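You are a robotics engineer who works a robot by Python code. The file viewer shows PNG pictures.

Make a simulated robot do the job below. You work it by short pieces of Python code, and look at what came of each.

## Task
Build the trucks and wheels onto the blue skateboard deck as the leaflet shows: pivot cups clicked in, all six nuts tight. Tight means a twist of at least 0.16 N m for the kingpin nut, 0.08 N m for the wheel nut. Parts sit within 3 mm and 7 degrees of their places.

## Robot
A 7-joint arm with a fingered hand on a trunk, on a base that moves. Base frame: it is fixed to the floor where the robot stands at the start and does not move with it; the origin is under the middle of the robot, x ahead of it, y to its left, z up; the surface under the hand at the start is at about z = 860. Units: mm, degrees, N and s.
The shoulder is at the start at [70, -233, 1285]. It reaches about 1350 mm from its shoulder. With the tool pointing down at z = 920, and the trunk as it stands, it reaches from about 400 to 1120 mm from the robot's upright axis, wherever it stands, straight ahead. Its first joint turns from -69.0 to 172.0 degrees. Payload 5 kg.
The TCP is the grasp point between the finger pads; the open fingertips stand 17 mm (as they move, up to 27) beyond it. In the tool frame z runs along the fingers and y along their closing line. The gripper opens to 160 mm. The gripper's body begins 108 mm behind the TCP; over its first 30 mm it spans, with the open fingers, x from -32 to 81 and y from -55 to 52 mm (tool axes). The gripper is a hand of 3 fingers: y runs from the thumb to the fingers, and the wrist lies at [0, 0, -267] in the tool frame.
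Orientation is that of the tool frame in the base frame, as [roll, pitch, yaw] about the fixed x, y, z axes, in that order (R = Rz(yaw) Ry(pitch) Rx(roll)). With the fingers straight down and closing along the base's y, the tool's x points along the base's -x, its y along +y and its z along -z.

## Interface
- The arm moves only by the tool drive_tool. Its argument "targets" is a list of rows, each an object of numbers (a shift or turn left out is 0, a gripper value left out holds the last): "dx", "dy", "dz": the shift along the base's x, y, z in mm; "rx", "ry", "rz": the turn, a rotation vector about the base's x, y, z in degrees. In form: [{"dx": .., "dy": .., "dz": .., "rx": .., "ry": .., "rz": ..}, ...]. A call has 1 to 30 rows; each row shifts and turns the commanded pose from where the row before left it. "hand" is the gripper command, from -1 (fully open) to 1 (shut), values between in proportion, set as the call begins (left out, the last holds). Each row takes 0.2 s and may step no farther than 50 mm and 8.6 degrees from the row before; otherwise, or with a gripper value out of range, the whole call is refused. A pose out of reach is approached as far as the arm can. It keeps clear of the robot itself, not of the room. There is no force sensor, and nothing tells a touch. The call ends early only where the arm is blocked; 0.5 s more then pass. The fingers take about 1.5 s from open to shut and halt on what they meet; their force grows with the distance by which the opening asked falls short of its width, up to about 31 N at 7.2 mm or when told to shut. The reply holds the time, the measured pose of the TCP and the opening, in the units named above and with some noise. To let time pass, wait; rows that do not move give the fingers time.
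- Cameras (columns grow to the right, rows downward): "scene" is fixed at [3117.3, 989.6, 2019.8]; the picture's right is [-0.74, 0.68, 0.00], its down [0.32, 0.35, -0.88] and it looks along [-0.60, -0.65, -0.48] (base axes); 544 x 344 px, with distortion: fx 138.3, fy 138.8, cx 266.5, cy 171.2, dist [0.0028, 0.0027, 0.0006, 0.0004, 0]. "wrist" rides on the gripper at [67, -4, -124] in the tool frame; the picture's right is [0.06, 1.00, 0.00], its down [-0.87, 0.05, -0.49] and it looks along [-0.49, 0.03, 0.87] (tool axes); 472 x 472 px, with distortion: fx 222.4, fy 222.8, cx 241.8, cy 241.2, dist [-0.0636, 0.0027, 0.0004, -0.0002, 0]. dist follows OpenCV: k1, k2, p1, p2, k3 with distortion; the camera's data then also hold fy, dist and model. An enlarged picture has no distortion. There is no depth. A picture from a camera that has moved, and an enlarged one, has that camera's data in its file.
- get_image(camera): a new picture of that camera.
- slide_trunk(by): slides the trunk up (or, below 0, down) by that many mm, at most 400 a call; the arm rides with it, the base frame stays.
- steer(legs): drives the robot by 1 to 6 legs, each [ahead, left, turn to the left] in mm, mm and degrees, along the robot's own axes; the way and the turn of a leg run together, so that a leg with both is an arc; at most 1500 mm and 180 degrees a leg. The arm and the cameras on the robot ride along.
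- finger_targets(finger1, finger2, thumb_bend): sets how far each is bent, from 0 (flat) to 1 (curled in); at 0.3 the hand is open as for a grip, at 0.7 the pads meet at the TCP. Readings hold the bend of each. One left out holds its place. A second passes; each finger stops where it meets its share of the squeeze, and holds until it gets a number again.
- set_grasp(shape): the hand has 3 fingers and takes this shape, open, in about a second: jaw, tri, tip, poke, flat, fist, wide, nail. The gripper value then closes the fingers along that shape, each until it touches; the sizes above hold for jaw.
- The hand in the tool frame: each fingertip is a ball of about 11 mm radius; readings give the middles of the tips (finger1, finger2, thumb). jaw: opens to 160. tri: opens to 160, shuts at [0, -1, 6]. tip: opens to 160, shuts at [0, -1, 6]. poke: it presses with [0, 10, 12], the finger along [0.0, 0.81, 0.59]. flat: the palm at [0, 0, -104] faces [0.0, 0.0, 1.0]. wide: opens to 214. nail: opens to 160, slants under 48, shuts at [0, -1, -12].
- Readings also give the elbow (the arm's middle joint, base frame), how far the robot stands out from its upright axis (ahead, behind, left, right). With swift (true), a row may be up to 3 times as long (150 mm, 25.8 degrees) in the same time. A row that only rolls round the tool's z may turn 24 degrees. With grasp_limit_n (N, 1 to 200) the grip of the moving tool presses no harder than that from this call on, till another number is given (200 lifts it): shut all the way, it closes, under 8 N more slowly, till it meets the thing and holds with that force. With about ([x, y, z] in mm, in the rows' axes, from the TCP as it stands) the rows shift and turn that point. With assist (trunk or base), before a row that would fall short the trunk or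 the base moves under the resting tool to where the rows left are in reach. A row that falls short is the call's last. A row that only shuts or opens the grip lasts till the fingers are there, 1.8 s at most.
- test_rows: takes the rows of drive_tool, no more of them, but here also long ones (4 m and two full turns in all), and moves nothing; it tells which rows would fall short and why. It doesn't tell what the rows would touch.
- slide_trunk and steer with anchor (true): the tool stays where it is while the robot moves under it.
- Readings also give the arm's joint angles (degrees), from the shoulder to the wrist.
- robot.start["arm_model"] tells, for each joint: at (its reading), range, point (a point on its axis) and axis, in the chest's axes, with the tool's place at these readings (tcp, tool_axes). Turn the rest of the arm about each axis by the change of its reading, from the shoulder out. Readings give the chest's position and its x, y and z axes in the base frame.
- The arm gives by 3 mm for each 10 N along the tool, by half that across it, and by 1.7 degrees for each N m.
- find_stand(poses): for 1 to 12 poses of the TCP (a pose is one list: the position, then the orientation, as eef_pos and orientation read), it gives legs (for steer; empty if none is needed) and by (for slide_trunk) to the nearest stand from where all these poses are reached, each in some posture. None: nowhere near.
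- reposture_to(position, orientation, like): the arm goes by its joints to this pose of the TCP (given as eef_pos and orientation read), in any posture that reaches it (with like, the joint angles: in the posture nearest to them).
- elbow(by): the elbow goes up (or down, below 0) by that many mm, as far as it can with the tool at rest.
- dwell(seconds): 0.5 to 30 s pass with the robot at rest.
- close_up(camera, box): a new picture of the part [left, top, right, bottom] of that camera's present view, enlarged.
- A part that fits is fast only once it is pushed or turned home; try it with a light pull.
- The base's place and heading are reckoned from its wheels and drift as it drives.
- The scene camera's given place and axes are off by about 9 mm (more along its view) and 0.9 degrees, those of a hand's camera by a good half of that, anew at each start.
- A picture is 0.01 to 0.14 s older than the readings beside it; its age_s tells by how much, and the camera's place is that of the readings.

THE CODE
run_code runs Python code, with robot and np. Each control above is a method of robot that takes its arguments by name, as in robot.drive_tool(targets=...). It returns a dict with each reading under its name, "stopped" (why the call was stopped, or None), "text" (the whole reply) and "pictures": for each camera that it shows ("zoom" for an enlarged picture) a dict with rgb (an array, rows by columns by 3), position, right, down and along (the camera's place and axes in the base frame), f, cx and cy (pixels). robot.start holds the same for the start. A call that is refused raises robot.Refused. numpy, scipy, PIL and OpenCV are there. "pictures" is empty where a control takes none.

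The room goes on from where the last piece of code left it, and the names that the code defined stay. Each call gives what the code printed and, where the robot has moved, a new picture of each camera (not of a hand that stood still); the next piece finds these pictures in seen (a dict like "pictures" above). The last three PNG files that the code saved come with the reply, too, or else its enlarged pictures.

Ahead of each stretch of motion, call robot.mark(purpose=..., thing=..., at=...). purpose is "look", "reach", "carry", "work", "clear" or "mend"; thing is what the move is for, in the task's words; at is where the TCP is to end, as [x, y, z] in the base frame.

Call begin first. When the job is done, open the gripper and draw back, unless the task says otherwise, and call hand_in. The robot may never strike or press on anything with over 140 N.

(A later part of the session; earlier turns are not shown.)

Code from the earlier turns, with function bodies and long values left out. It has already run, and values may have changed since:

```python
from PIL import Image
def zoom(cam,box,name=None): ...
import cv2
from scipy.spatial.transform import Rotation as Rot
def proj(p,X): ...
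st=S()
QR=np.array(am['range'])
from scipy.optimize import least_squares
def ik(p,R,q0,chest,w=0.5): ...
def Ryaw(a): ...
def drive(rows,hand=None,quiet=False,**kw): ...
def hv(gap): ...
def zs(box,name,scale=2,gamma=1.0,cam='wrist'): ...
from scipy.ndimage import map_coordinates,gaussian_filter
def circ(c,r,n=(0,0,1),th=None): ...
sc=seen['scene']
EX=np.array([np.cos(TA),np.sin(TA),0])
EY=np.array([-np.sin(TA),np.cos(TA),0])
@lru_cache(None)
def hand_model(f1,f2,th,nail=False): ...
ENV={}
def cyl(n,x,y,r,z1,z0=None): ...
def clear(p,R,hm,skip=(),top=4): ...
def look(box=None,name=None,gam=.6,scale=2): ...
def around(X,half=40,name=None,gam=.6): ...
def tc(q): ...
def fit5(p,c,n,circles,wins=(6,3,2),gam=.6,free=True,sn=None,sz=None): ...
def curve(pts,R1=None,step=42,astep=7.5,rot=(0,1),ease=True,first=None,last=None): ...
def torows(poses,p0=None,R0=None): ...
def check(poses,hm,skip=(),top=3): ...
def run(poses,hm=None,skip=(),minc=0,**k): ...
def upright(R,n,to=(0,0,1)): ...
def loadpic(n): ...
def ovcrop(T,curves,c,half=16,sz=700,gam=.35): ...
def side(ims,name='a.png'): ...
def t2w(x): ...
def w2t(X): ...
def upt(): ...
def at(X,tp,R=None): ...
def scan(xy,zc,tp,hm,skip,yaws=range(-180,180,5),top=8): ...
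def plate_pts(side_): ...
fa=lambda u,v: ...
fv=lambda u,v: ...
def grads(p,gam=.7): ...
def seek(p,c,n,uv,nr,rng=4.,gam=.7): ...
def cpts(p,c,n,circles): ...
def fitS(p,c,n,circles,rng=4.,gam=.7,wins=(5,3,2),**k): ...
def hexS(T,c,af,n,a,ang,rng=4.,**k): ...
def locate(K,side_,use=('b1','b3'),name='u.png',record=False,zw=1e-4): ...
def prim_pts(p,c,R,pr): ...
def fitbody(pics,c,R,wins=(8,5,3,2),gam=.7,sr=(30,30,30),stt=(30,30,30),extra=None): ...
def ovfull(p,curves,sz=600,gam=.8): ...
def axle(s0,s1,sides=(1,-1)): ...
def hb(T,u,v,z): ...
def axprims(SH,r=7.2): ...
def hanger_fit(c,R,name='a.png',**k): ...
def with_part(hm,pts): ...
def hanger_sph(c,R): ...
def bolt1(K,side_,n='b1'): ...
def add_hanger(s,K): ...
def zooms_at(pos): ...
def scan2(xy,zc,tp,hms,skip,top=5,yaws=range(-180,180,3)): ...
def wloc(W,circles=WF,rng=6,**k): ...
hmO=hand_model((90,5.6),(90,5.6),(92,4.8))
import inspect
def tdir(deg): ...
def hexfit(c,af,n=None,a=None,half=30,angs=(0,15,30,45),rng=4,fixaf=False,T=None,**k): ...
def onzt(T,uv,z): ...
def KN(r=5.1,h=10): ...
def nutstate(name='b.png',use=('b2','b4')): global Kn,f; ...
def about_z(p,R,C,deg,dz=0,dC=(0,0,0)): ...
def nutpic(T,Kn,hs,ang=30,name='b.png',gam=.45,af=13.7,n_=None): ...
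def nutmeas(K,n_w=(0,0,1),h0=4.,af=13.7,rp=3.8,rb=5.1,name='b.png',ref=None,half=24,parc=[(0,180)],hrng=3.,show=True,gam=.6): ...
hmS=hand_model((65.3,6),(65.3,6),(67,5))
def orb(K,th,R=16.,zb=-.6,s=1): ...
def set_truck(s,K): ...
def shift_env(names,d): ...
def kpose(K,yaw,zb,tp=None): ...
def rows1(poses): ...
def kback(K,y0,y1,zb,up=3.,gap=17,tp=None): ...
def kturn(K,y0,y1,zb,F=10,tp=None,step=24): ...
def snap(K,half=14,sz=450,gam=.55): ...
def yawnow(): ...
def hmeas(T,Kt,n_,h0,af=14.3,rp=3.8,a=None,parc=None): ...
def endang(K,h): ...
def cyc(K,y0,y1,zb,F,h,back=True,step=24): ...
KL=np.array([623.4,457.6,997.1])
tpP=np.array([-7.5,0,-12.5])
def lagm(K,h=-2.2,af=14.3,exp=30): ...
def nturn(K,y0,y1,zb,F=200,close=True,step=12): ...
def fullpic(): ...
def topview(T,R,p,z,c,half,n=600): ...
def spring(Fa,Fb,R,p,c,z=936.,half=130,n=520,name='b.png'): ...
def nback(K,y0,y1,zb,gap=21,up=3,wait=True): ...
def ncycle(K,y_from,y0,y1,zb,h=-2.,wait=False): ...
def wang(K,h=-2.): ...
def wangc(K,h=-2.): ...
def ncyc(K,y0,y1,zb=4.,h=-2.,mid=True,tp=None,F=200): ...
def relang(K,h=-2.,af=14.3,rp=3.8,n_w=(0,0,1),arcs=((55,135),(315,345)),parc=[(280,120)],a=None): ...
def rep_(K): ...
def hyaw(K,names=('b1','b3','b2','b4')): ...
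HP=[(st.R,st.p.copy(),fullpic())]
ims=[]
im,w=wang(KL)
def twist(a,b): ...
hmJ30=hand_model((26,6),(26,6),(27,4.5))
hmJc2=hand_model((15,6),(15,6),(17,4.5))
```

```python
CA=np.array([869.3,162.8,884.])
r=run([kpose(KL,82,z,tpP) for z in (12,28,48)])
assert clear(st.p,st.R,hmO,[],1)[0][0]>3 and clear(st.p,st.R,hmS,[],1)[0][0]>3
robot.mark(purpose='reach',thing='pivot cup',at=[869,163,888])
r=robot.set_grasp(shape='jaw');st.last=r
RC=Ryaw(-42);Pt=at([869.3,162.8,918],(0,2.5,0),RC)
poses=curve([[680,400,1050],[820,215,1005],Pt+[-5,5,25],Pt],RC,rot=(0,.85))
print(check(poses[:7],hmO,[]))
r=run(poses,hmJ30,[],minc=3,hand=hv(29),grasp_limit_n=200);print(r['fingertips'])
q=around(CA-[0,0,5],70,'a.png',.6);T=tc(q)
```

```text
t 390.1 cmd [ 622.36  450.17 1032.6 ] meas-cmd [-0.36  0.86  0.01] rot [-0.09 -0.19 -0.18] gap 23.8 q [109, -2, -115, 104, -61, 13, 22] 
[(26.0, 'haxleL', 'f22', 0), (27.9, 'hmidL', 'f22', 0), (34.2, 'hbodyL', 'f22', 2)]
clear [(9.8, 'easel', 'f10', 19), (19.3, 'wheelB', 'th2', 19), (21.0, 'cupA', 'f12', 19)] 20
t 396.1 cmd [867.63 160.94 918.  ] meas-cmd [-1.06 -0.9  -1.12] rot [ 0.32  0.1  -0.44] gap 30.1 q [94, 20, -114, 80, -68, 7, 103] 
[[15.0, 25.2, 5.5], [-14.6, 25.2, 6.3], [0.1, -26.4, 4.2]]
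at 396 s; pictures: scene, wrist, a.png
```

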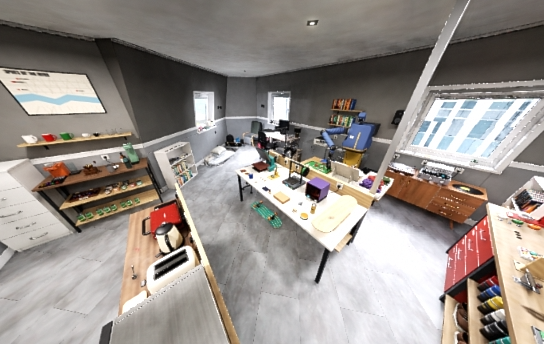

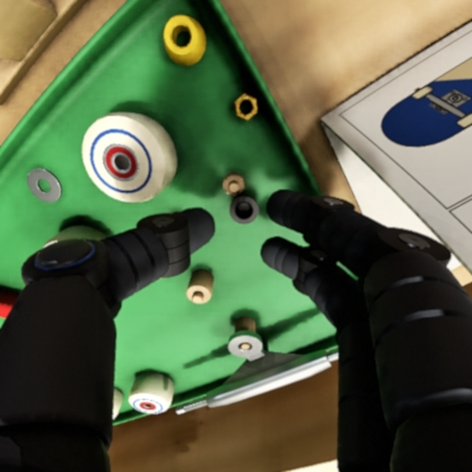

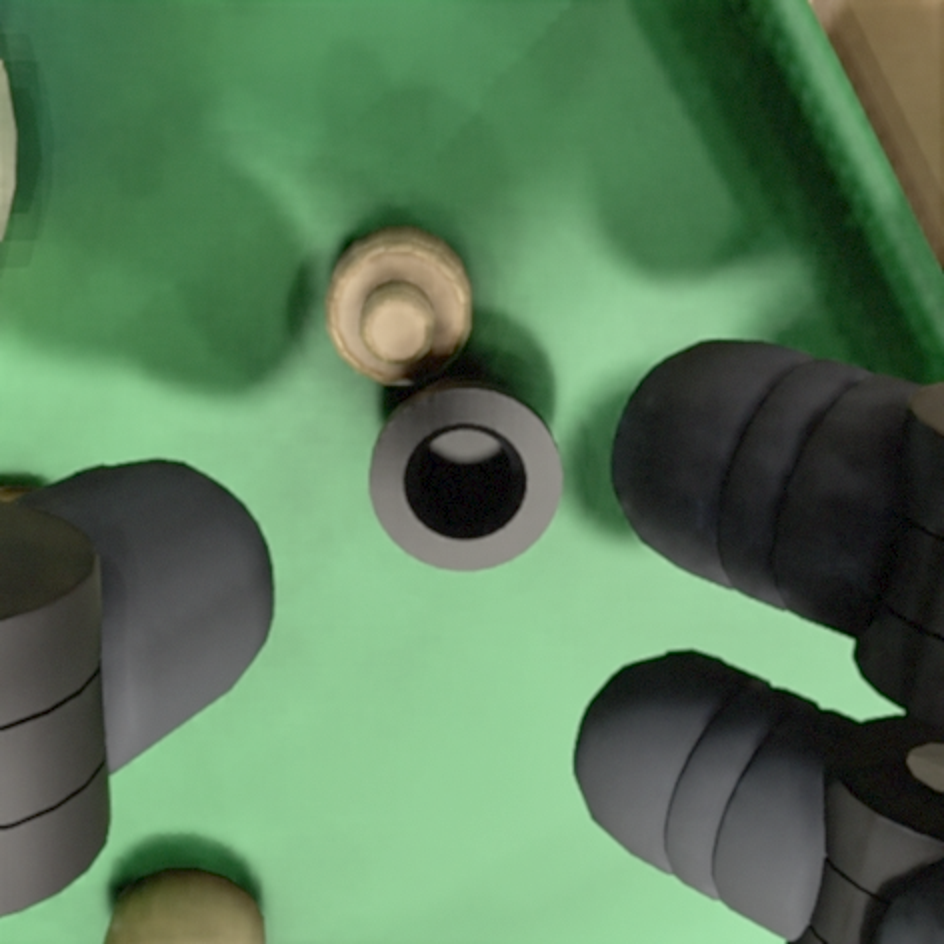

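```python
f=fitS(T,w2t(CA),upt(),[(10.5,0,[(330,210)],0),(6.7,0,None,0)],free=False,rng=4);CA=t2w(f['c']);print('cup',CA,f['res'])
g=fitS(T,w2t([852.3,168,873]),upt(),[(8,0,[(100,30)],0)],free=False,rng=5);print('peg base',t2w(g['c']),g['res'])
g2=fitS(T,w2t([852.3,168,879]),upt(),[(3.6,0,None,0)],free=False,rng=4,sz=.02);print('stub',t2w(g2['c']),g2['res'])
side([ovcrop(T,f['curves']+g['curves']+g2['curves'],f['c'],32,700,.6)],'a.png')
pc=t2w(g['c']);cyl('peg4',pc[0],pc[1],8,pc[2]+.5);cyl('peg4s',pc[0],pc[1],4,880)
for yaw in (-36,-40,-44,-48,-52):
    R_=Ryaw(yaw);p_=at(CA,(0,2.5,4),R_);print(yaw,clear(p_,R_,hmJ30,['cupA','floor','bench'],3),clear(p_,R_,hmJc2,['cupA','floor','bench'],2))
print(ENV['easel'])
q=look();T=tc(q);o=ENV['easel'];cs=[o[1]+(o[2]@(o[3]*np.array(s_))) for s_ in [(a,b,c) for a in(-1,1) for b in(-1,1) for c in(-1,1)]]
E=[]
for i in range(8):
    for j in range(i):
        if bin(i^j).count('1')==1:
            P=np.array([w2t(cs[i]+(cs[j]-cs[i])*u) for u in np.linspace(0,1,80)]);P=P[(P-T['position'])@T['along']>40]
            if len(P): E.append(proj(T,P))
ovfull(T,[np.vstack(E)],900,.7).save('b.png')
```

```text
cup [868.9  163.65 884.15] 0.09644044112842526
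peg base [851.44 168.17 875.68] 0.44693707360640167
stub [852.74 167.   879.  ] 0.5644826455374808
-36 [(2.0, 'easel', 'f10'), (5.1, 'wallL', 'f12'), (6.0, 'wheelB', 'th1')] [(1.7, 'peg4', 'f12'), (4.3, 'peg4s', 'f12')]
-40 [(2.3, 'easel', 'f10'), (3.2, 'wheelB', 'th1'), (5.4, 'wallL', 'f12')] [(2.7, 'peg4', 'f12'), (5.4, 'peg4s', 'f12')]
-44 [(0.7, 'wheelB', 'th1'), (3.5, 'easel', 'f10'), (5.8, 'wallL', 'f12')] [(2.3, 'peg4', 'th2'), (4.4, 'peg4s', 'th2')]
-48 [(-1.5, 'wheelB', 'th1'), (5.3, 'easel', 'f10'), (6.4, 'wallL', 'f12')] [(1.3, 'peg4', 'th2'), (3.3, 'peg4s', 'th2')]
-52 [(-3.3, 'wheelB', 'th1'), (6.1, 'peg4', 'th2'), (7.1, 'wallL', 'f12')] [(0.4, 'peg4', 'th2'), (2.2, 'peg4s', 'th2')]
('box', array([949.21, 442.47, 997.84]), array([[ 0.07,  0.52,  0.85],
       [ 1.  , -0.04, -0.06],
       [ 0.  ,  0.86, -0.52]]), array([213.05, 155.35,   3.  ]))
at 396 s; pictures: a.png, b.png
```

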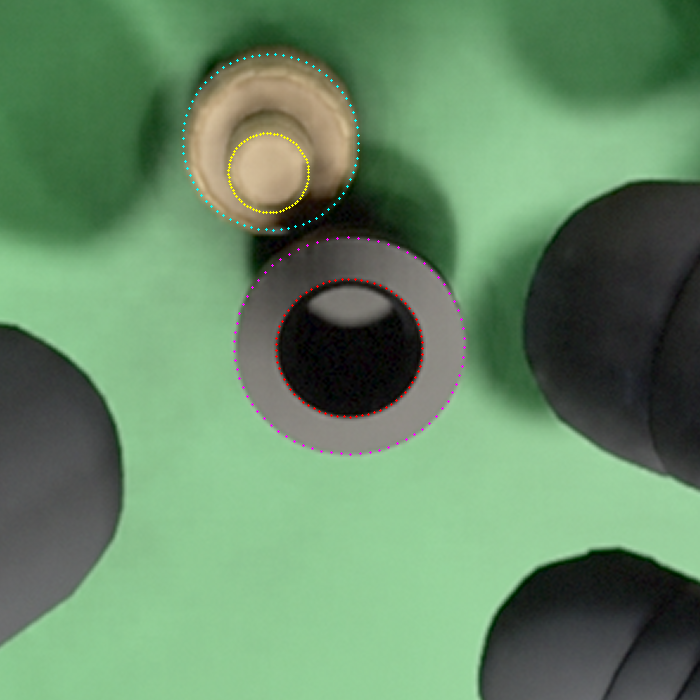

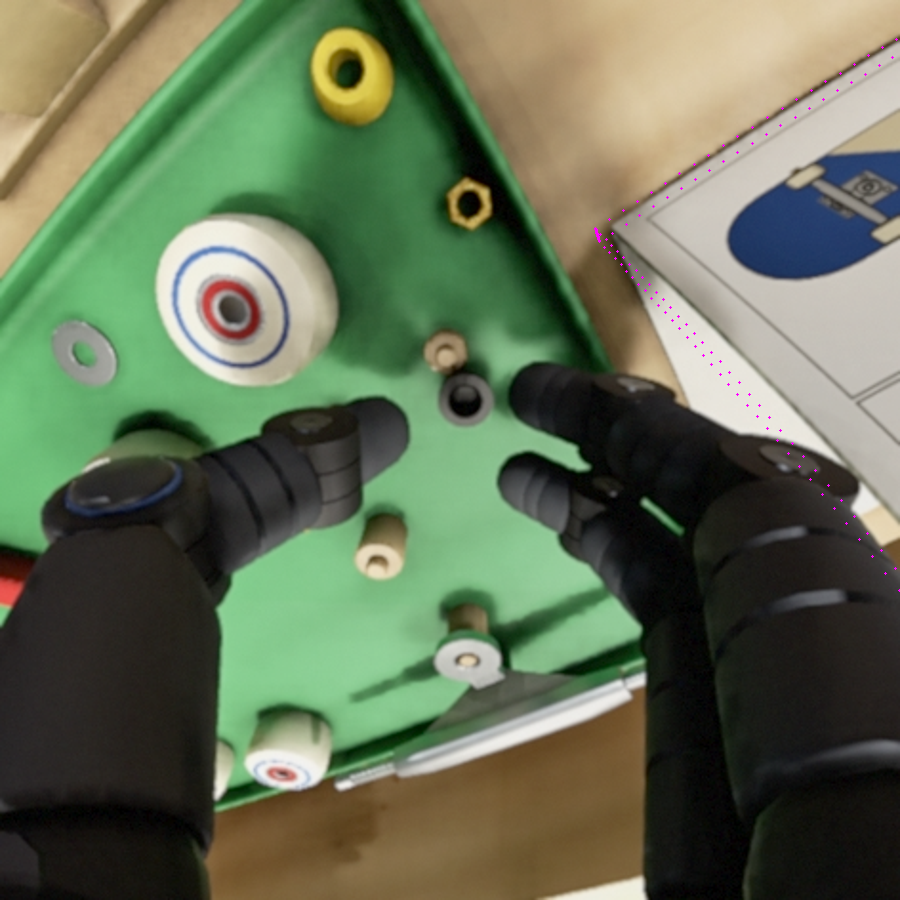

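```python
RC=Ryaw(-41);G=at(CA,(0,2.5,3.3),RC);print(G)
r=run([(G+[0,0,z],RC) for z in (18,7,0)],hmJ30,['cupA','floor','bench'],minc=1)
q=around(CA,40);T=tc(q);f=fitS(T,w2t(CA),upt(),[(10.5,0,[(0,200)],0),(6.7,0,None,0)],free=False,rng=3);print(f['c'],f['res'])
assert np.linalg.norm(f['c']-[0,2.5,3.3])<3
r=drive([dict(dz=0)],hand=1,grasp_limit_n=10,quiet=True);print(r['fingertips'])
robot.mark(purpose='carry',thing='pivot cup',at=[588,52,966])
r=drive([dict(dz=z) for z in (6,10,14)],quiet=True);print(r['fingertips'])
q=around(t2w((0,2,6)),40);T=tc(q);f=fitS(T,f['c'],upt(),[(10.5,0,[(60,130),(215,250)],0),(6.7,0,[(20,250)],0)],free=True,rng=3,sn=3);print(f['c'],f['n'],f['res'])
side([ovcrop(T,f['curves'],f['c'],22,800,.5)],'a.png')
```

```text
[867.26 161.76 887.45]
clear [(2.5, 'easel', 'f10', 2), (2.5, 'wheelB', 'th1', 2), (5.1, 'wallL', 'f12', 2)] 3
t 397.1 cmd [867.26 161.76 887.45] meas-cmd [ 0.6  -0.6  -0.88] rot [ 0.3   0.24 -0.49] gap 30.1 q [92, 20, -116, 79, -66, 7, 102] 
[1.08 1.49 2.68] 0.3114953605881307
[[16.1, 13.6, 4.7], [-14.7, 11.7, 4.9], [-0.8, -13.7, 3.2]]
[[15.0, 13.7, 6.3], [-14.9, 11.2, 5.9], [0.3, -13.1, 3.4]]
[ 2.88  2.88 -2.51] [ 0.03  0.19 -0.98] 1.1436903380685601
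at 400 s; pictures: scene, wrist, a.png
```

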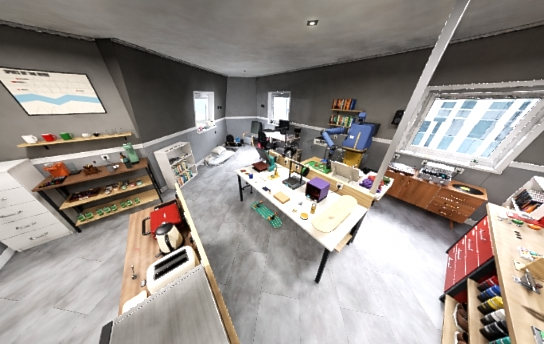

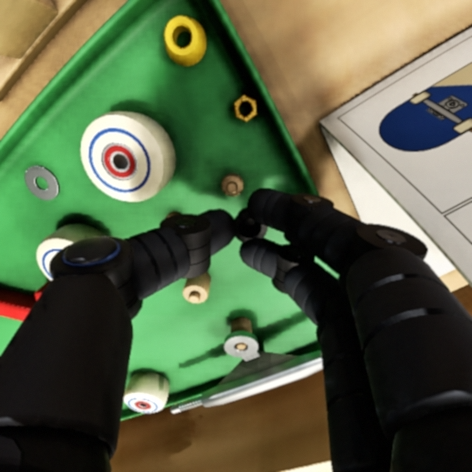

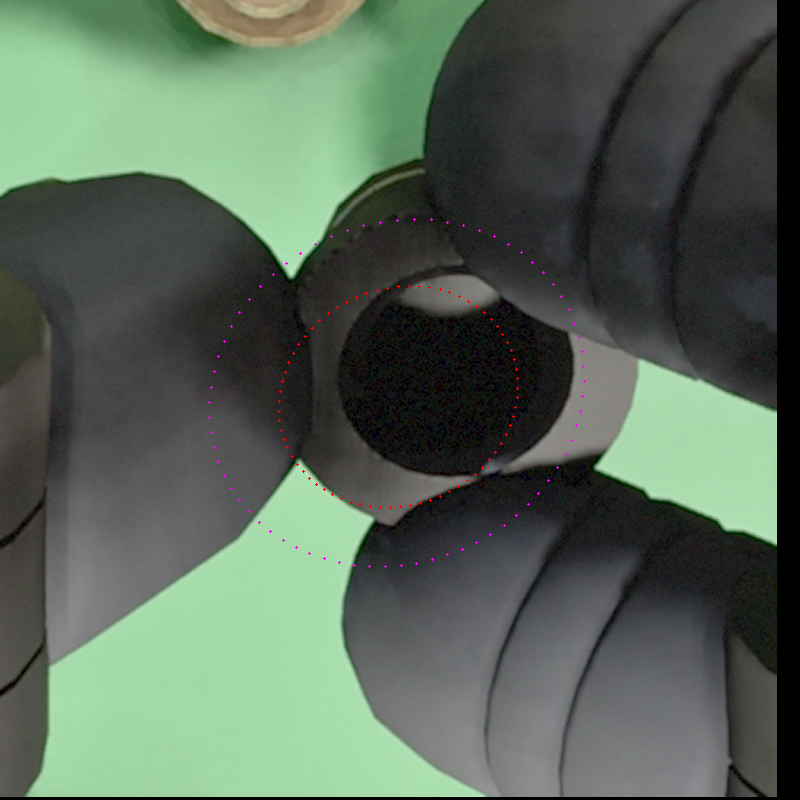

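```python
CUPJ=[(6.7,0,[(335,265)],0),(10.5,0,[(350,25),(115,150)],0),(7.5,-15.5,[(220,255)],0)]
def cupfit(c,n=(0,0,-1),name='a.png',sn=6):
    q=around(t2w(c),40);T=tc(q);f=fitS(T,c,n,CUPJ[:2],free=False,rng=2.5,gam=.4);f=fit5(T,f['c'],n,CUPJ,wins=(5,3,2),gam=.4,sn=sn);print('cup',f['c'],np.round(f['n'],3),round(f['res'],2))
    side([ovcrop(T,f['curves'],f['c'],20,800,.4)],name);return f,T
f,T=cupfit((1.5,6,2.5))
# the bore's floor as it looked on the tray and now
for dpt in (11,12,13): 
    g=fit5(T,f['c']-dpt*f['n'],f['n'],[(6.7,0,[(65,115)],0)],wins=(10,5,3),free=False,sz=.01,gam=.4);print(dpt,g['c']-(f['c']-dpt*f['n']),g['res'])
```

```text
cup [1.97 6.23 3.18] [ 0.01  0.04 -1.  ] 0.34
11 [-0.03  0.24  0.01] 0.9721980194013111
12 [ 0.04 -0.03 -0.  ] 0.289174908743061
13 [-0.41  0.55  0.02] 0.5326123420585958
at 400 s; pictures: a.png
```

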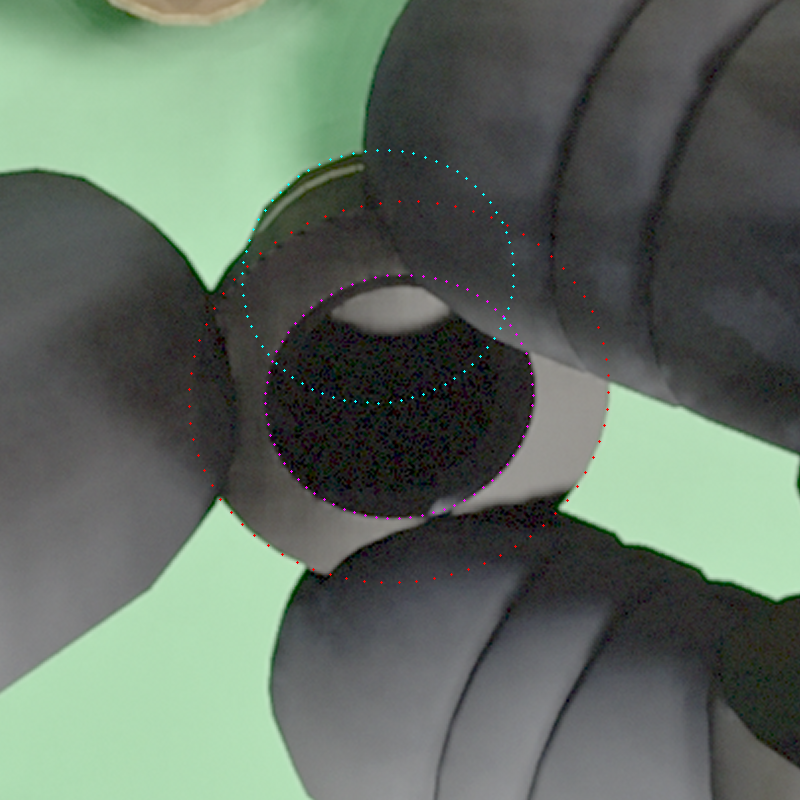

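```python
del ENV['cupA'];cup_n=f['n'];cup_t=f['c'];cup_b=f['c']-15.5*f['n']
RIGHT=['plateR','kingR','pivR','bossR'];shift_env(RIGHT,(0,-7,0))
KR=np.array([593.9,94,997.]);PR=KR+plate_pts('R')['piv'];print(PR)
RCp=upright(Ryaw(-95),cup_n);Pt=at(PR+[0,0,44],cup_b,RCp)
poses=curve([[850,150,975],[740,90,1040],Pt+[25,0,18],Pt],RCp,rot=(.1,.9))
r=run(poses,with_part(hmJc2,[(2,6,12,9)]),[],minc=3)
Kn=locate(KR,'R',use=('b1','b3','b2','b4'));f,T=cupfit(cup_t,cup_n,name='a.png')
```

```text
[590.31  52.96 954.8 ]
clear [(16.1, 'kingR', 'f12', 11), (18.0, 'easel', 'f10', 0), (24.4, 'peg4s', 'part', 0)] 12
Traceback (most recent call last):
  File "code201", line 6, in <module>
    r=run(poses,with_part(hmJc2,[(2,6,12,9)]),[],minc=3)
  File "code42", line 40, in run
    if not t.startswith('every row'): raise Exception(t)
                                      ^^^^^^^^^^^^^^^^^^
Exception: would fall short: row 11 (row 11: joint 5, 7 at its end (1 is at the shoulder); short by 23.0 mm and 1.0 degrees; the last pose is in reach with the trunk moved by 100.0 mm; with assist the robot looks for a place from which the rows are in reach)
fingertips at the last pose, as now bent (base frame): [[600.0, 65.0, 1010.0], [594.0, 36.0, 1010.0], [571.0, 53.0, 1011.0]]
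at 400 s; pictures: scene, wrist
```

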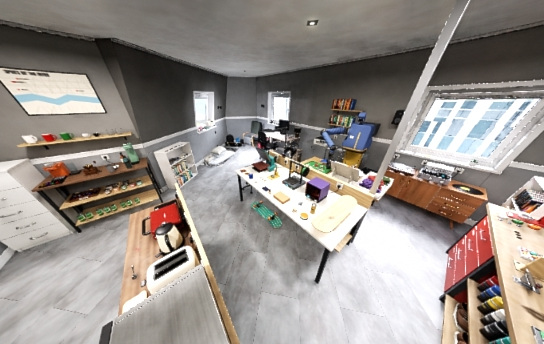

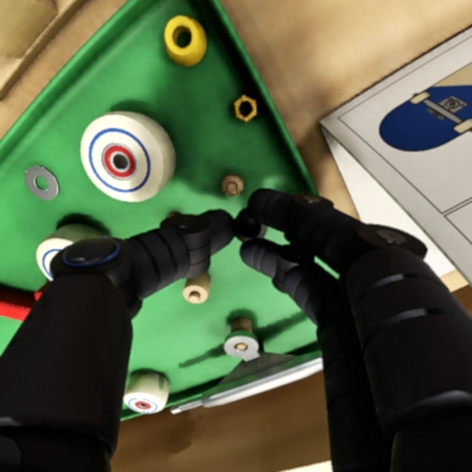

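```python
am=robot.start['arm_model']
def bestq(p,R,chest,seeds=None,heading=0):
    Q=Rot.from_euler('z',-heading,degrees=True);p=Q.apply(np.array(p,float)-chest);R=Q*R;out=[]
    for q0 in (seeds or [st.last['joint angles'],[105,0,-118,100,-60,10,0],[100,45,-122,95,-55,0,0]]):
        for q7 in (-120,0,120):
            q0=np.array(q0,float);q0[6]=q7;q,e=ik(p,R,q0,np.zeros(3),w=2.)
            if e<2.5: out.append((round(float(np.min(np.minimum(q-QR[:,0],QR[:,1]-q))),1),np.round(q).astype(int).tolist()))
    return max(out) if out else None
for dz in (0,60,100,130):
    ch=np.array([5.5,248.6,1414.3+dz]);print(dz)
    for nm_,p_,y_ in (('pivot hi',(590,53,1040),85),('pivot lo',(590,53,965),85),('king',(594,94,1005),-80),('bushB',(997,-237,885),-60),('wheelD',(989,-86,890),0),('hanger',(997,80,910),85),('coneB',(767,198,866),0)):
        print('  ',nm_,bestq(p_,Ryaw(y_),ch))
```

```text
0
   pivot hi (16.2, [112, 41, -122, 128, -67, 3, -2])
   pivot lo (18.1, [103, 41, -121, 125, -66, -4, -5])
   king (6.7, [106, 37, -119, 126, -67, 0, 165])
   bushB (16.1, [87, 27, -120, 37, -68, 23, 75])
   wheelD (17.1, [89, 24, -118, 51, -67, 17, 30])
   hanger (17.2, [91, 14, -120, 51, -67, 19, -44])
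   coneB (20.8, [92, 21, -117, 92, -63, 1, 72])
60
   pivot hi (17.9, [105, 41, -121, 126, -66, -3, -4])
   pivot lo (18.6, [96, 41, -120, 122, -65, -9, -7])
   king (8.9, [99, 37, -118, 123, -67, -6, 163])
   bushB (18.9, [82, 24, -120, 29, -65, 25, 73])
   wheelD (17.9, [84, 23, -115, 45, -66, 15, 27])
   hanger (17.6, [86, 13, -117, 46, -66, 16, -47])
   coneB (21.0, [86, 20, -115, 88, -63, -3, 68])
100
   pivot hi (18.3, [100, 41, -121, 124, -66, -6, -6])
   pivot lo (19.1, [91, 41, -118, 120, -65, -12, -9])
   king (10.8, [94, 37, -117, 121, -67, -9, 161])
   bushB (20.1, [79, 21, -127, 25, -60, 31, 76])
   wheelD (18.5, [80, 21, -113, 40, -66, 13, 24])
   hanger (17.8, [82, 11, -115, 41, -66, 14, -50])
   coneB (21.2, [81, 20, -114, 85, -63, -6, 65])
130
   pivot hi (18.6, [96, 41, -120, 122, -65, -9, -7])
   pivot lo (19.4, [87, 41, -117, 118, -65, -15, -11])
   king (12.4, [91, 37, -116, 119, -66, -12, 160])
   bushB (12.3, [77, 19, -135, 22, -54, 37, 81])
   wheelD (19.1, [77, 19, -111, 36, -65, 13, 21])
   hanger (18.2, [79, 10, -114, 37, -66, 13, -53])
   coneB (21.4, [78, 20, -112, 83, -63, -7, 63])
at 400 s; pictures: none, as the robot has not moved
```

```python
RCp=upright(Ryaw(85),cup_n);Pt=at(PR+[0,0,44],cup_b,RCp)
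poses=curve([[850,150,975],[740,90,1040],Pt+[25,0,18],Pt],RCp,rot=(.08,.92))
r=run(poses,with_part(hmJc2,[(2,6,12,9)]),[],minc=3)
Kn=locate(KR,'R',use=('b1','b3','b2','b4'));f,T=cupfit(cup_t,cup_n,name='a.png')
```

```text
clear [(12.6, 'kingR', 'f22', 19), (18.3, 'easel', 'f10', 0), (24.9, 'peg4s', 'part', 0)] 20
t 404.4 cmd [ 596.82   54.4  1017.18] meas-cmd [ 0.66 -0.66 -1.43] rot [ 0.05  0.4  -0.13] gap 0.1 q [112, 39, -124, 125, -65, 5, -3] 
b1 9 24.5 REJECT; b3 13 21.6 REJECT; b2 36 25.0 ; b4 49 25.3 ; kingpin top [591.69  93.82 998.53] [0.32, 0.32]
cup [1.47 8.78 2.26] [ 0.03  0.02 -1.  ] 0.62
at 404 s; pictures: scene, wrist, u.png, a.png
```

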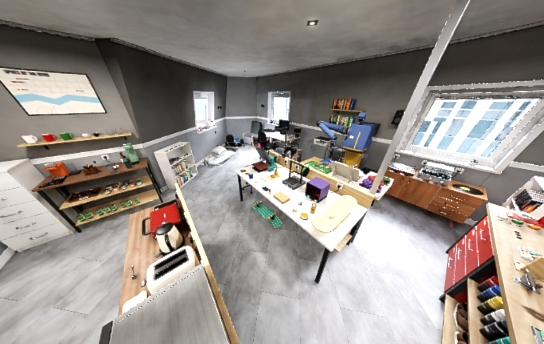

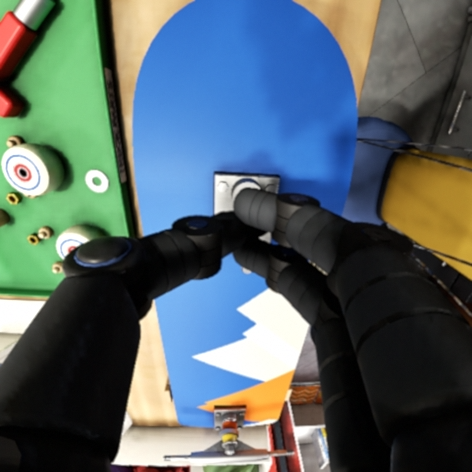

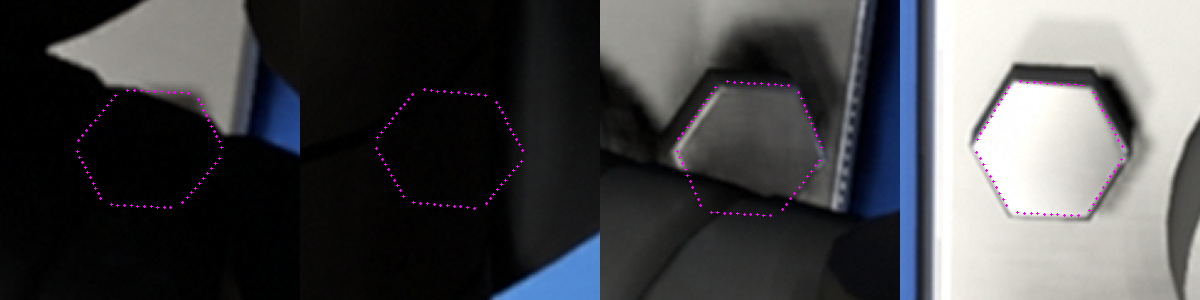

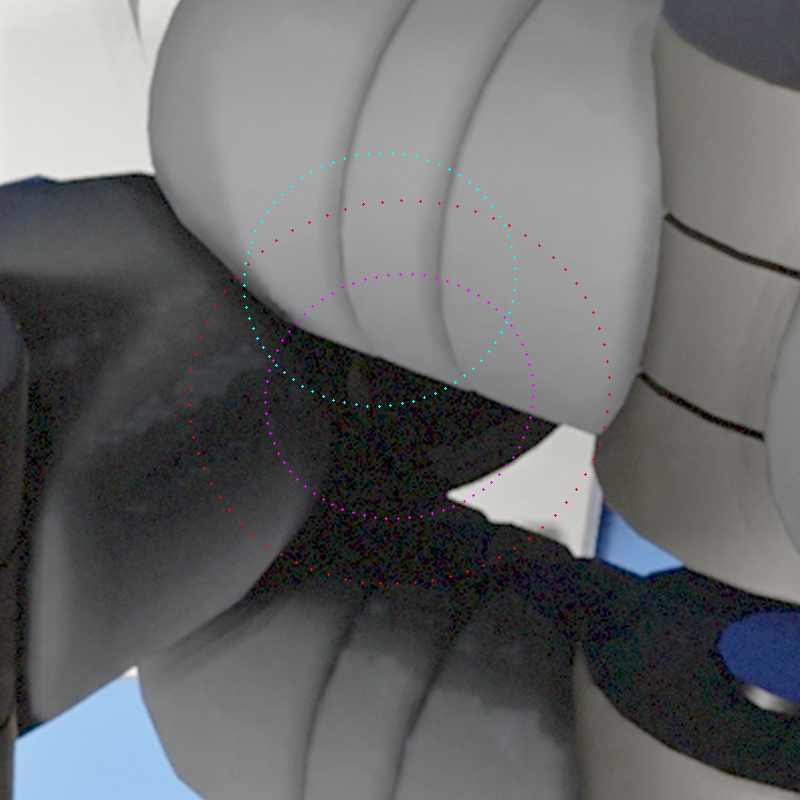

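```python
print(st.last['fingertips'],st.last['bend'])
zs([200,170,310,280],'a.png',2,.3)
zs([0,0,200,300],'b.png',2.2,.8)
q=look();Image.fromarray((255*(q['rgb']/255.)**.6).astype(np.uint8)).resize((1000,1000),Image.BICUBIC).save('c.png')
```

```text
[[15.3, 5.7, 4.1], [-15.0, 7.2, 4.6], [-0.2, -6.2, 2.4]] [0.72, 0.71, 0.73]
at 404 s; pictures: a.png, b.png, c.png
```

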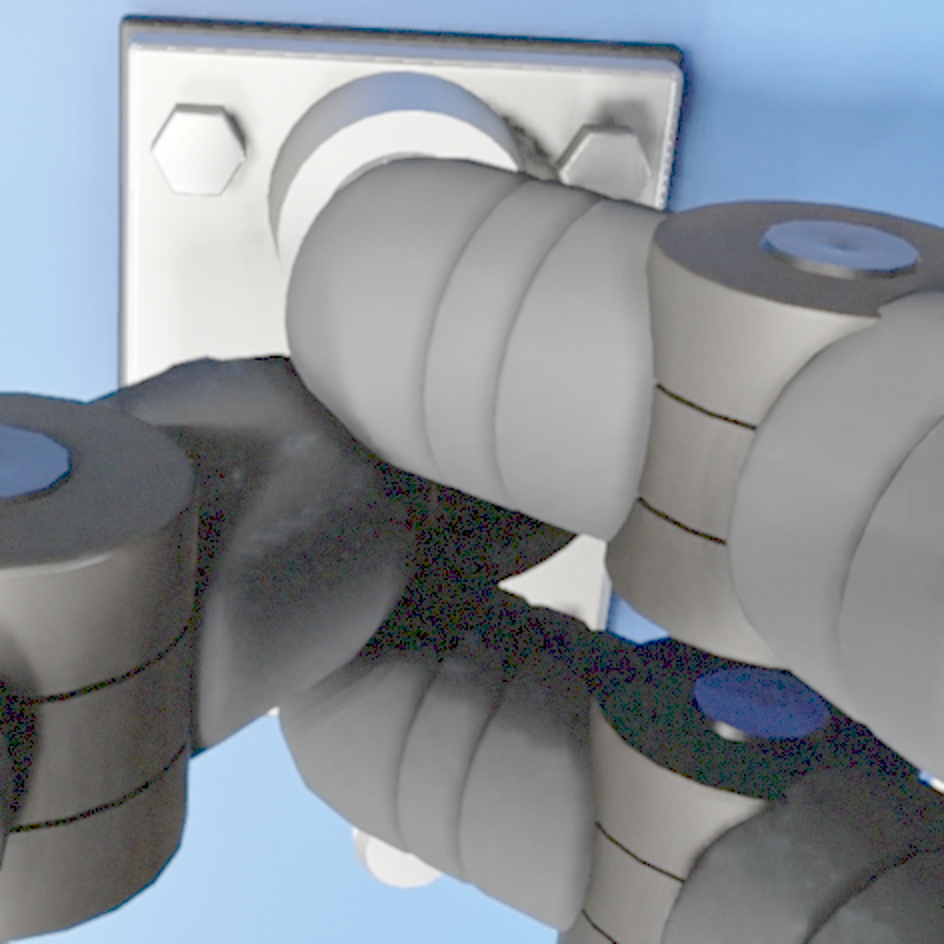

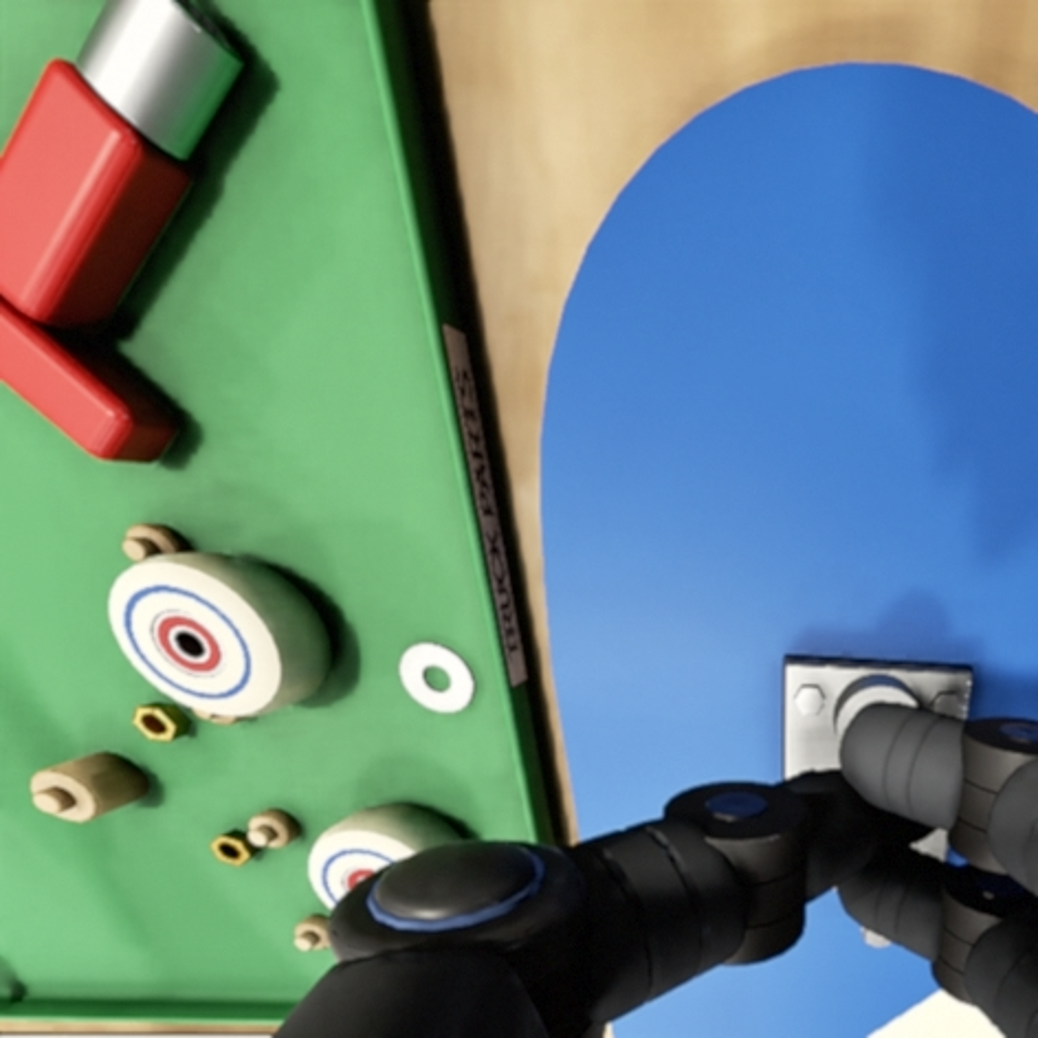

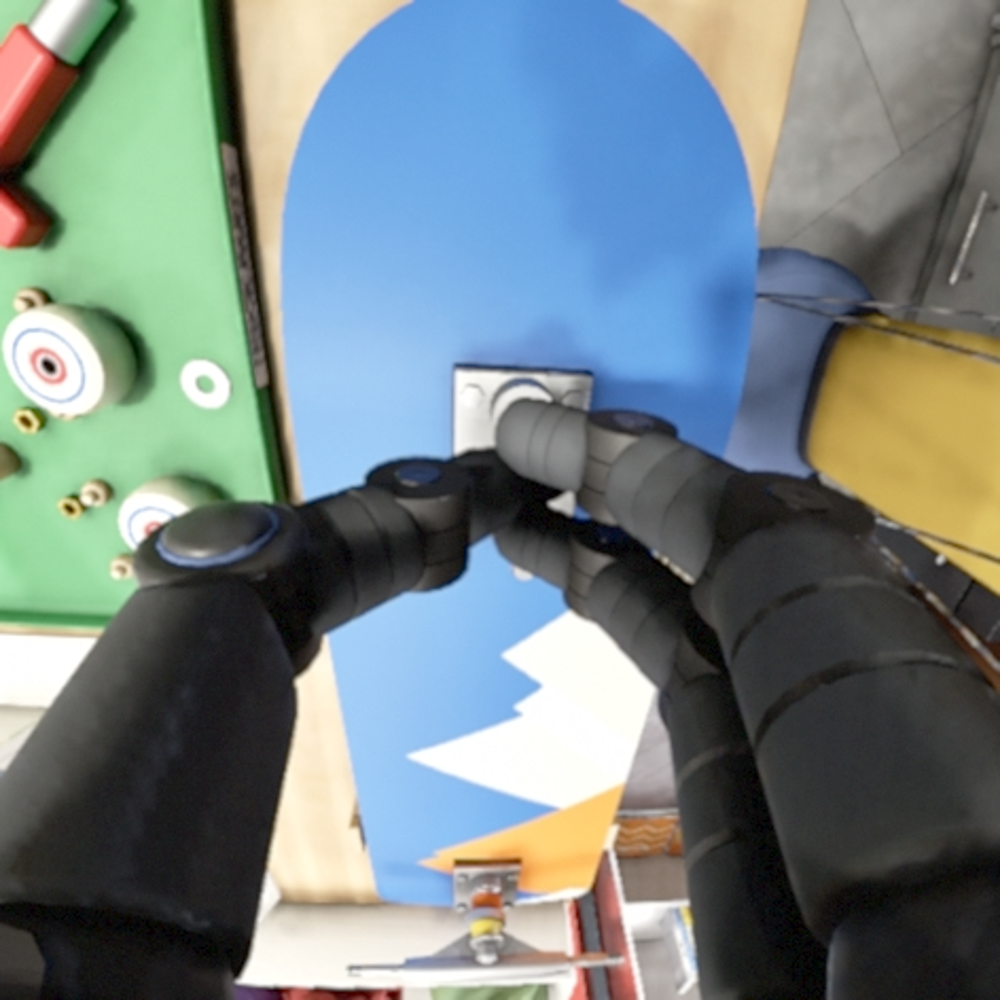

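```python
S=robot.get_image(camera='scene')['pictures']['scene'];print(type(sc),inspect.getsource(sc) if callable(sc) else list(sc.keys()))
uv=proj(sc if isinstance(sc,dict) else S,st.p);print(uv)
p=zoom('scene',[uv[0]-14,uv[1]-12,uv[0]+14,uv[1]+10]);Image.fromarray((255*(p['rgb']/255.)**.7).astype(np.uint8)).resize((1120,880),Image.BICUBIC).save('b.png')
q=around(t2w((0,6,12)),22);T=tc(q)
acc=np.mean([tc(around(t2w((0,6,12)),22))['rgb'].astype(float) for _ in range(8)],0);T['rgb']=acc
Tg=dict(T);Tg['rgb']=np.clip(acc*5,0,255).astype(np.uint8)
cs=[proj(T,circ(w2t(Kn-[0,0,45]),13.5,upt())),proj(T,circ(np.array([1.5,6,14.]),10.5,np.array([0,0,-1.])))]
side([ovcrop(Tg,cs,np.array([0,6,12.]),15,900,.7)],'a.png')
```

```text
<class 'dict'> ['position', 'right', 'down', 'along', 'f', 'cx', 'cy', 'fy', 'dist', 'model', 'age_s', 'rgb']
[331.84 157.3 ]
at 404 s; pictures: b.png, a.png
```

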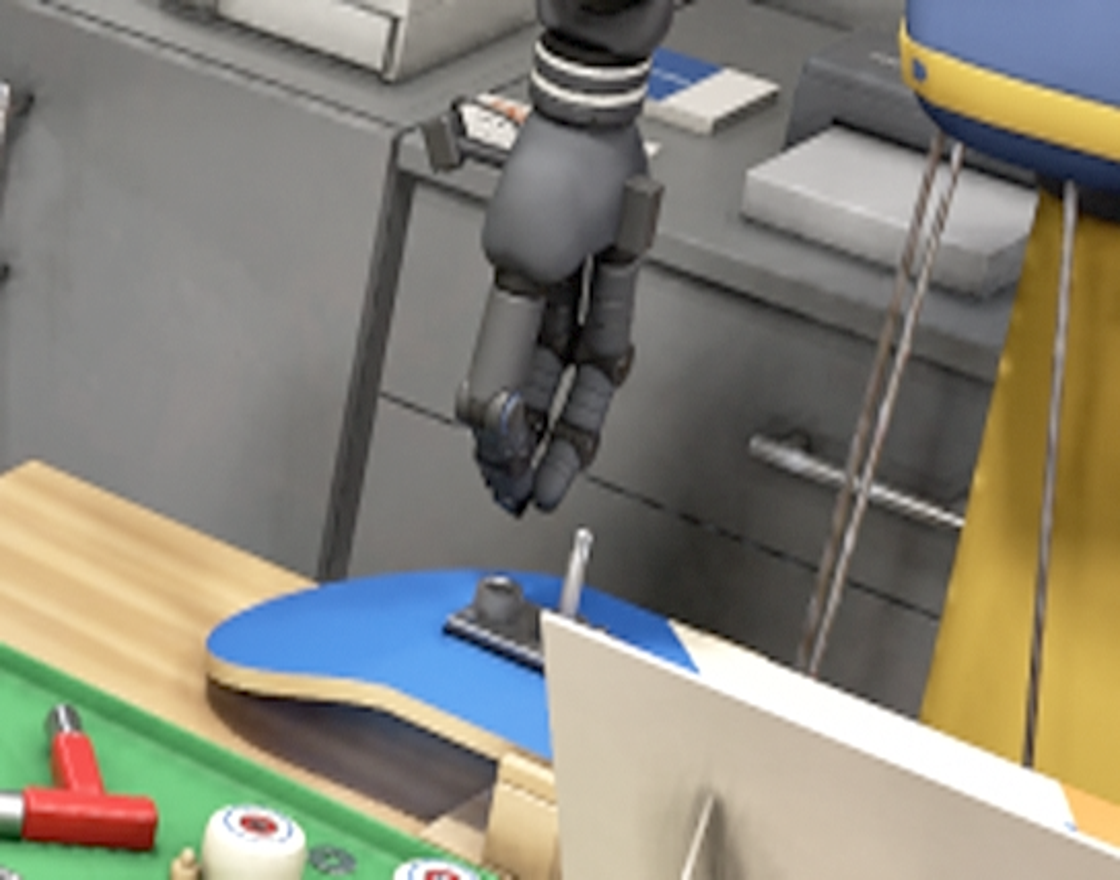

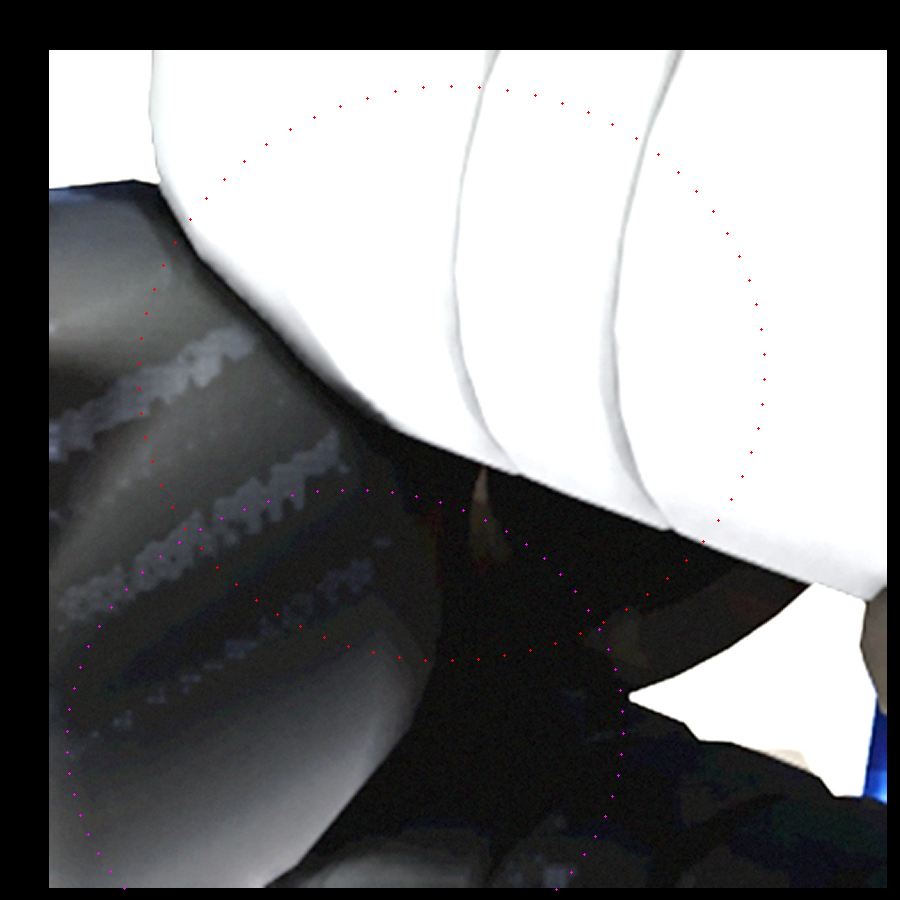

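```python
box=[228,205,288,265]
ps=[zoom('wrist',box) for _ in range(16)];acc=np.mean([p['rgb'].astype(float) for p in ps],0)
print(acc[230:260,230:300].reshape(-1,3).mean(0),np.std([p['rgb'][240,260,0] for p in ps]))
g=gaussian_filter(acc.mean(2),1.0);im=np.clip(np.log(g+1)/np.log(40),0,1)
Image.fromarray((255*im).astype(np.uint8)).resize((944,944),Image.BICUBIC).save('a.png')
ps=[zoom('scene',[uv[0]-4.5,uv[1]-4,uv[0]+3.5,uv[1]+3]) for _ in range(10)];acc=np.mean([p['rgb'].astype(float) for p in ps],0)
Image.fromarray((255*np.clip(acc/150.,0,1)**.7).astype(np.uint8)).resize((1000,875),Image.BICUBIC).save('b.png');print(ps[0]['rgb'].shape,ps[0]['f'])
```

```text
[63.73 62.6  59.96] 0.7806247497997998
(346, 544, 3) 2230.7
at 404 s; pictures: a.png, b.png
```

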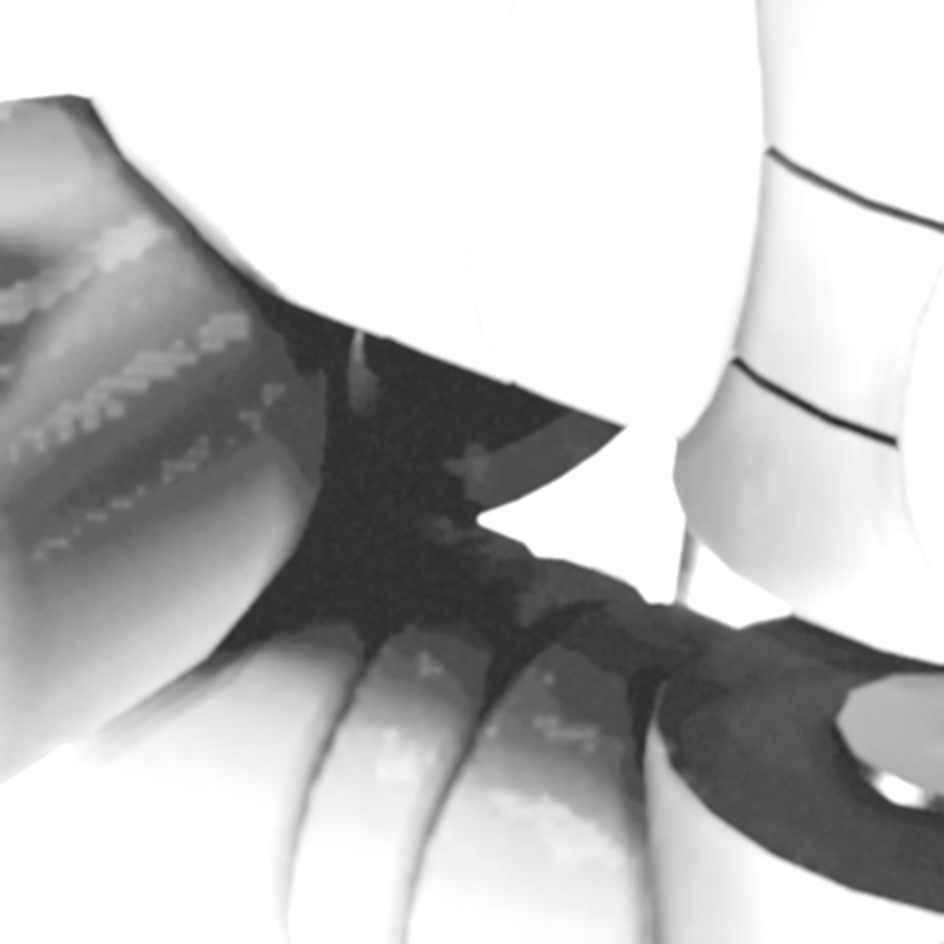

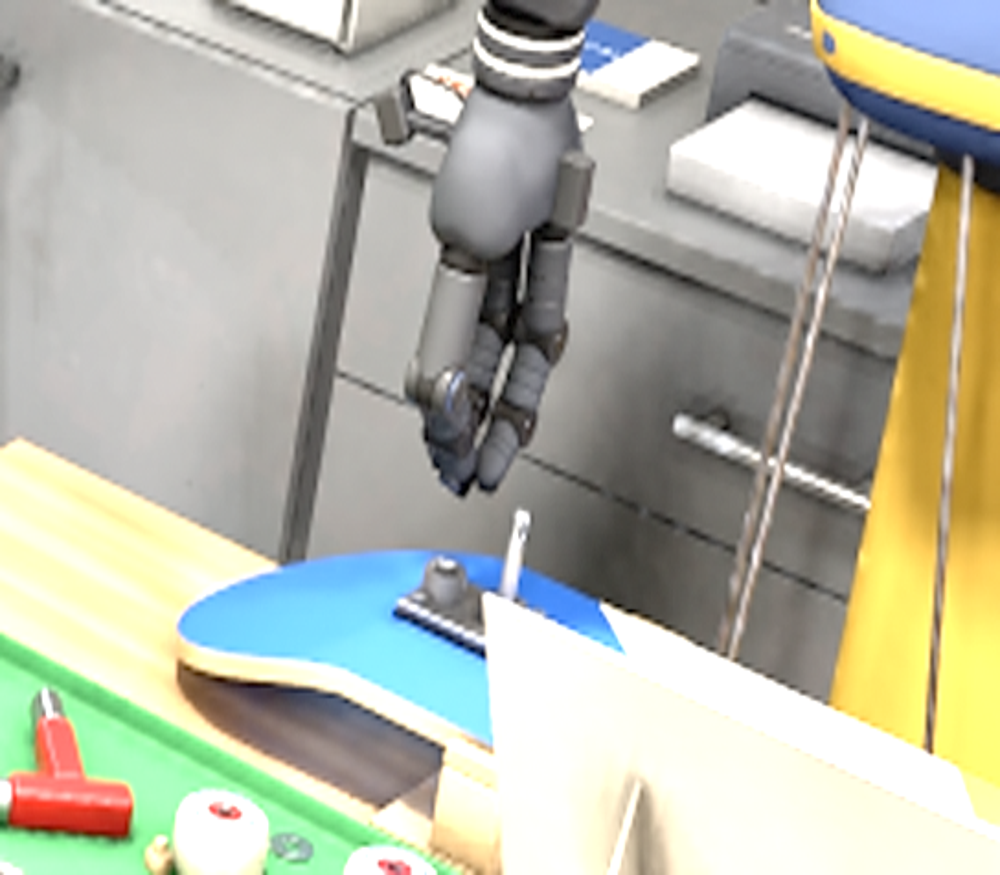

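```python
Pt=np.array([915,-15,899.]);Rn=Ryaw(60)
hmX=with_part(hand_model((6,4.5),(7,4.5),(6,2.4)),[(2,10,12,13)])
poses=curve([[650,45,1000],[760,15,965],[870,-8,930],Pt],Rn,step=48,first=18,last=12)
robot.mark(purpose='mend',thing='pivot cup',at=Pt.tolist())
r=run(poses,hmX,[],minc=3);print(r['fingertips'])
zs([205,175,305,275],'a.png',2,.35)
uv=proj(sc,st.p);p=zoom('scene',[uv[0]-14,uv[1]-12,uv[0]+14,uv[1]+10]);Image.fromarray((255*(p['rgb']/255.)**.7).astype(np.uint8)).crop((150,80,400,300)).resize((1000,880),Image.BICUBIC).save('b.png')
```

```text
clear [(5.5, 'floor', 'part', 9), (8.5, 'bench', 'part', 9), (11.7, 'kingR', 'f22', 0)] 10
t 406.9 cmd [915. -15. 899.] meas-cmd [ 2.04 -0.22 -0.63] rot [ 0.01  0.46 -0.14] gap 0.1 q [96, 28, -123, 73, -62, 14, -13] 
[[15.3, 5.7, 4.1], [-15.0, 7.2, 4.6], [-0.2, -6.2, 2.4]]
at 407 s; pictures: scene, wrist, a.png, b.png
```

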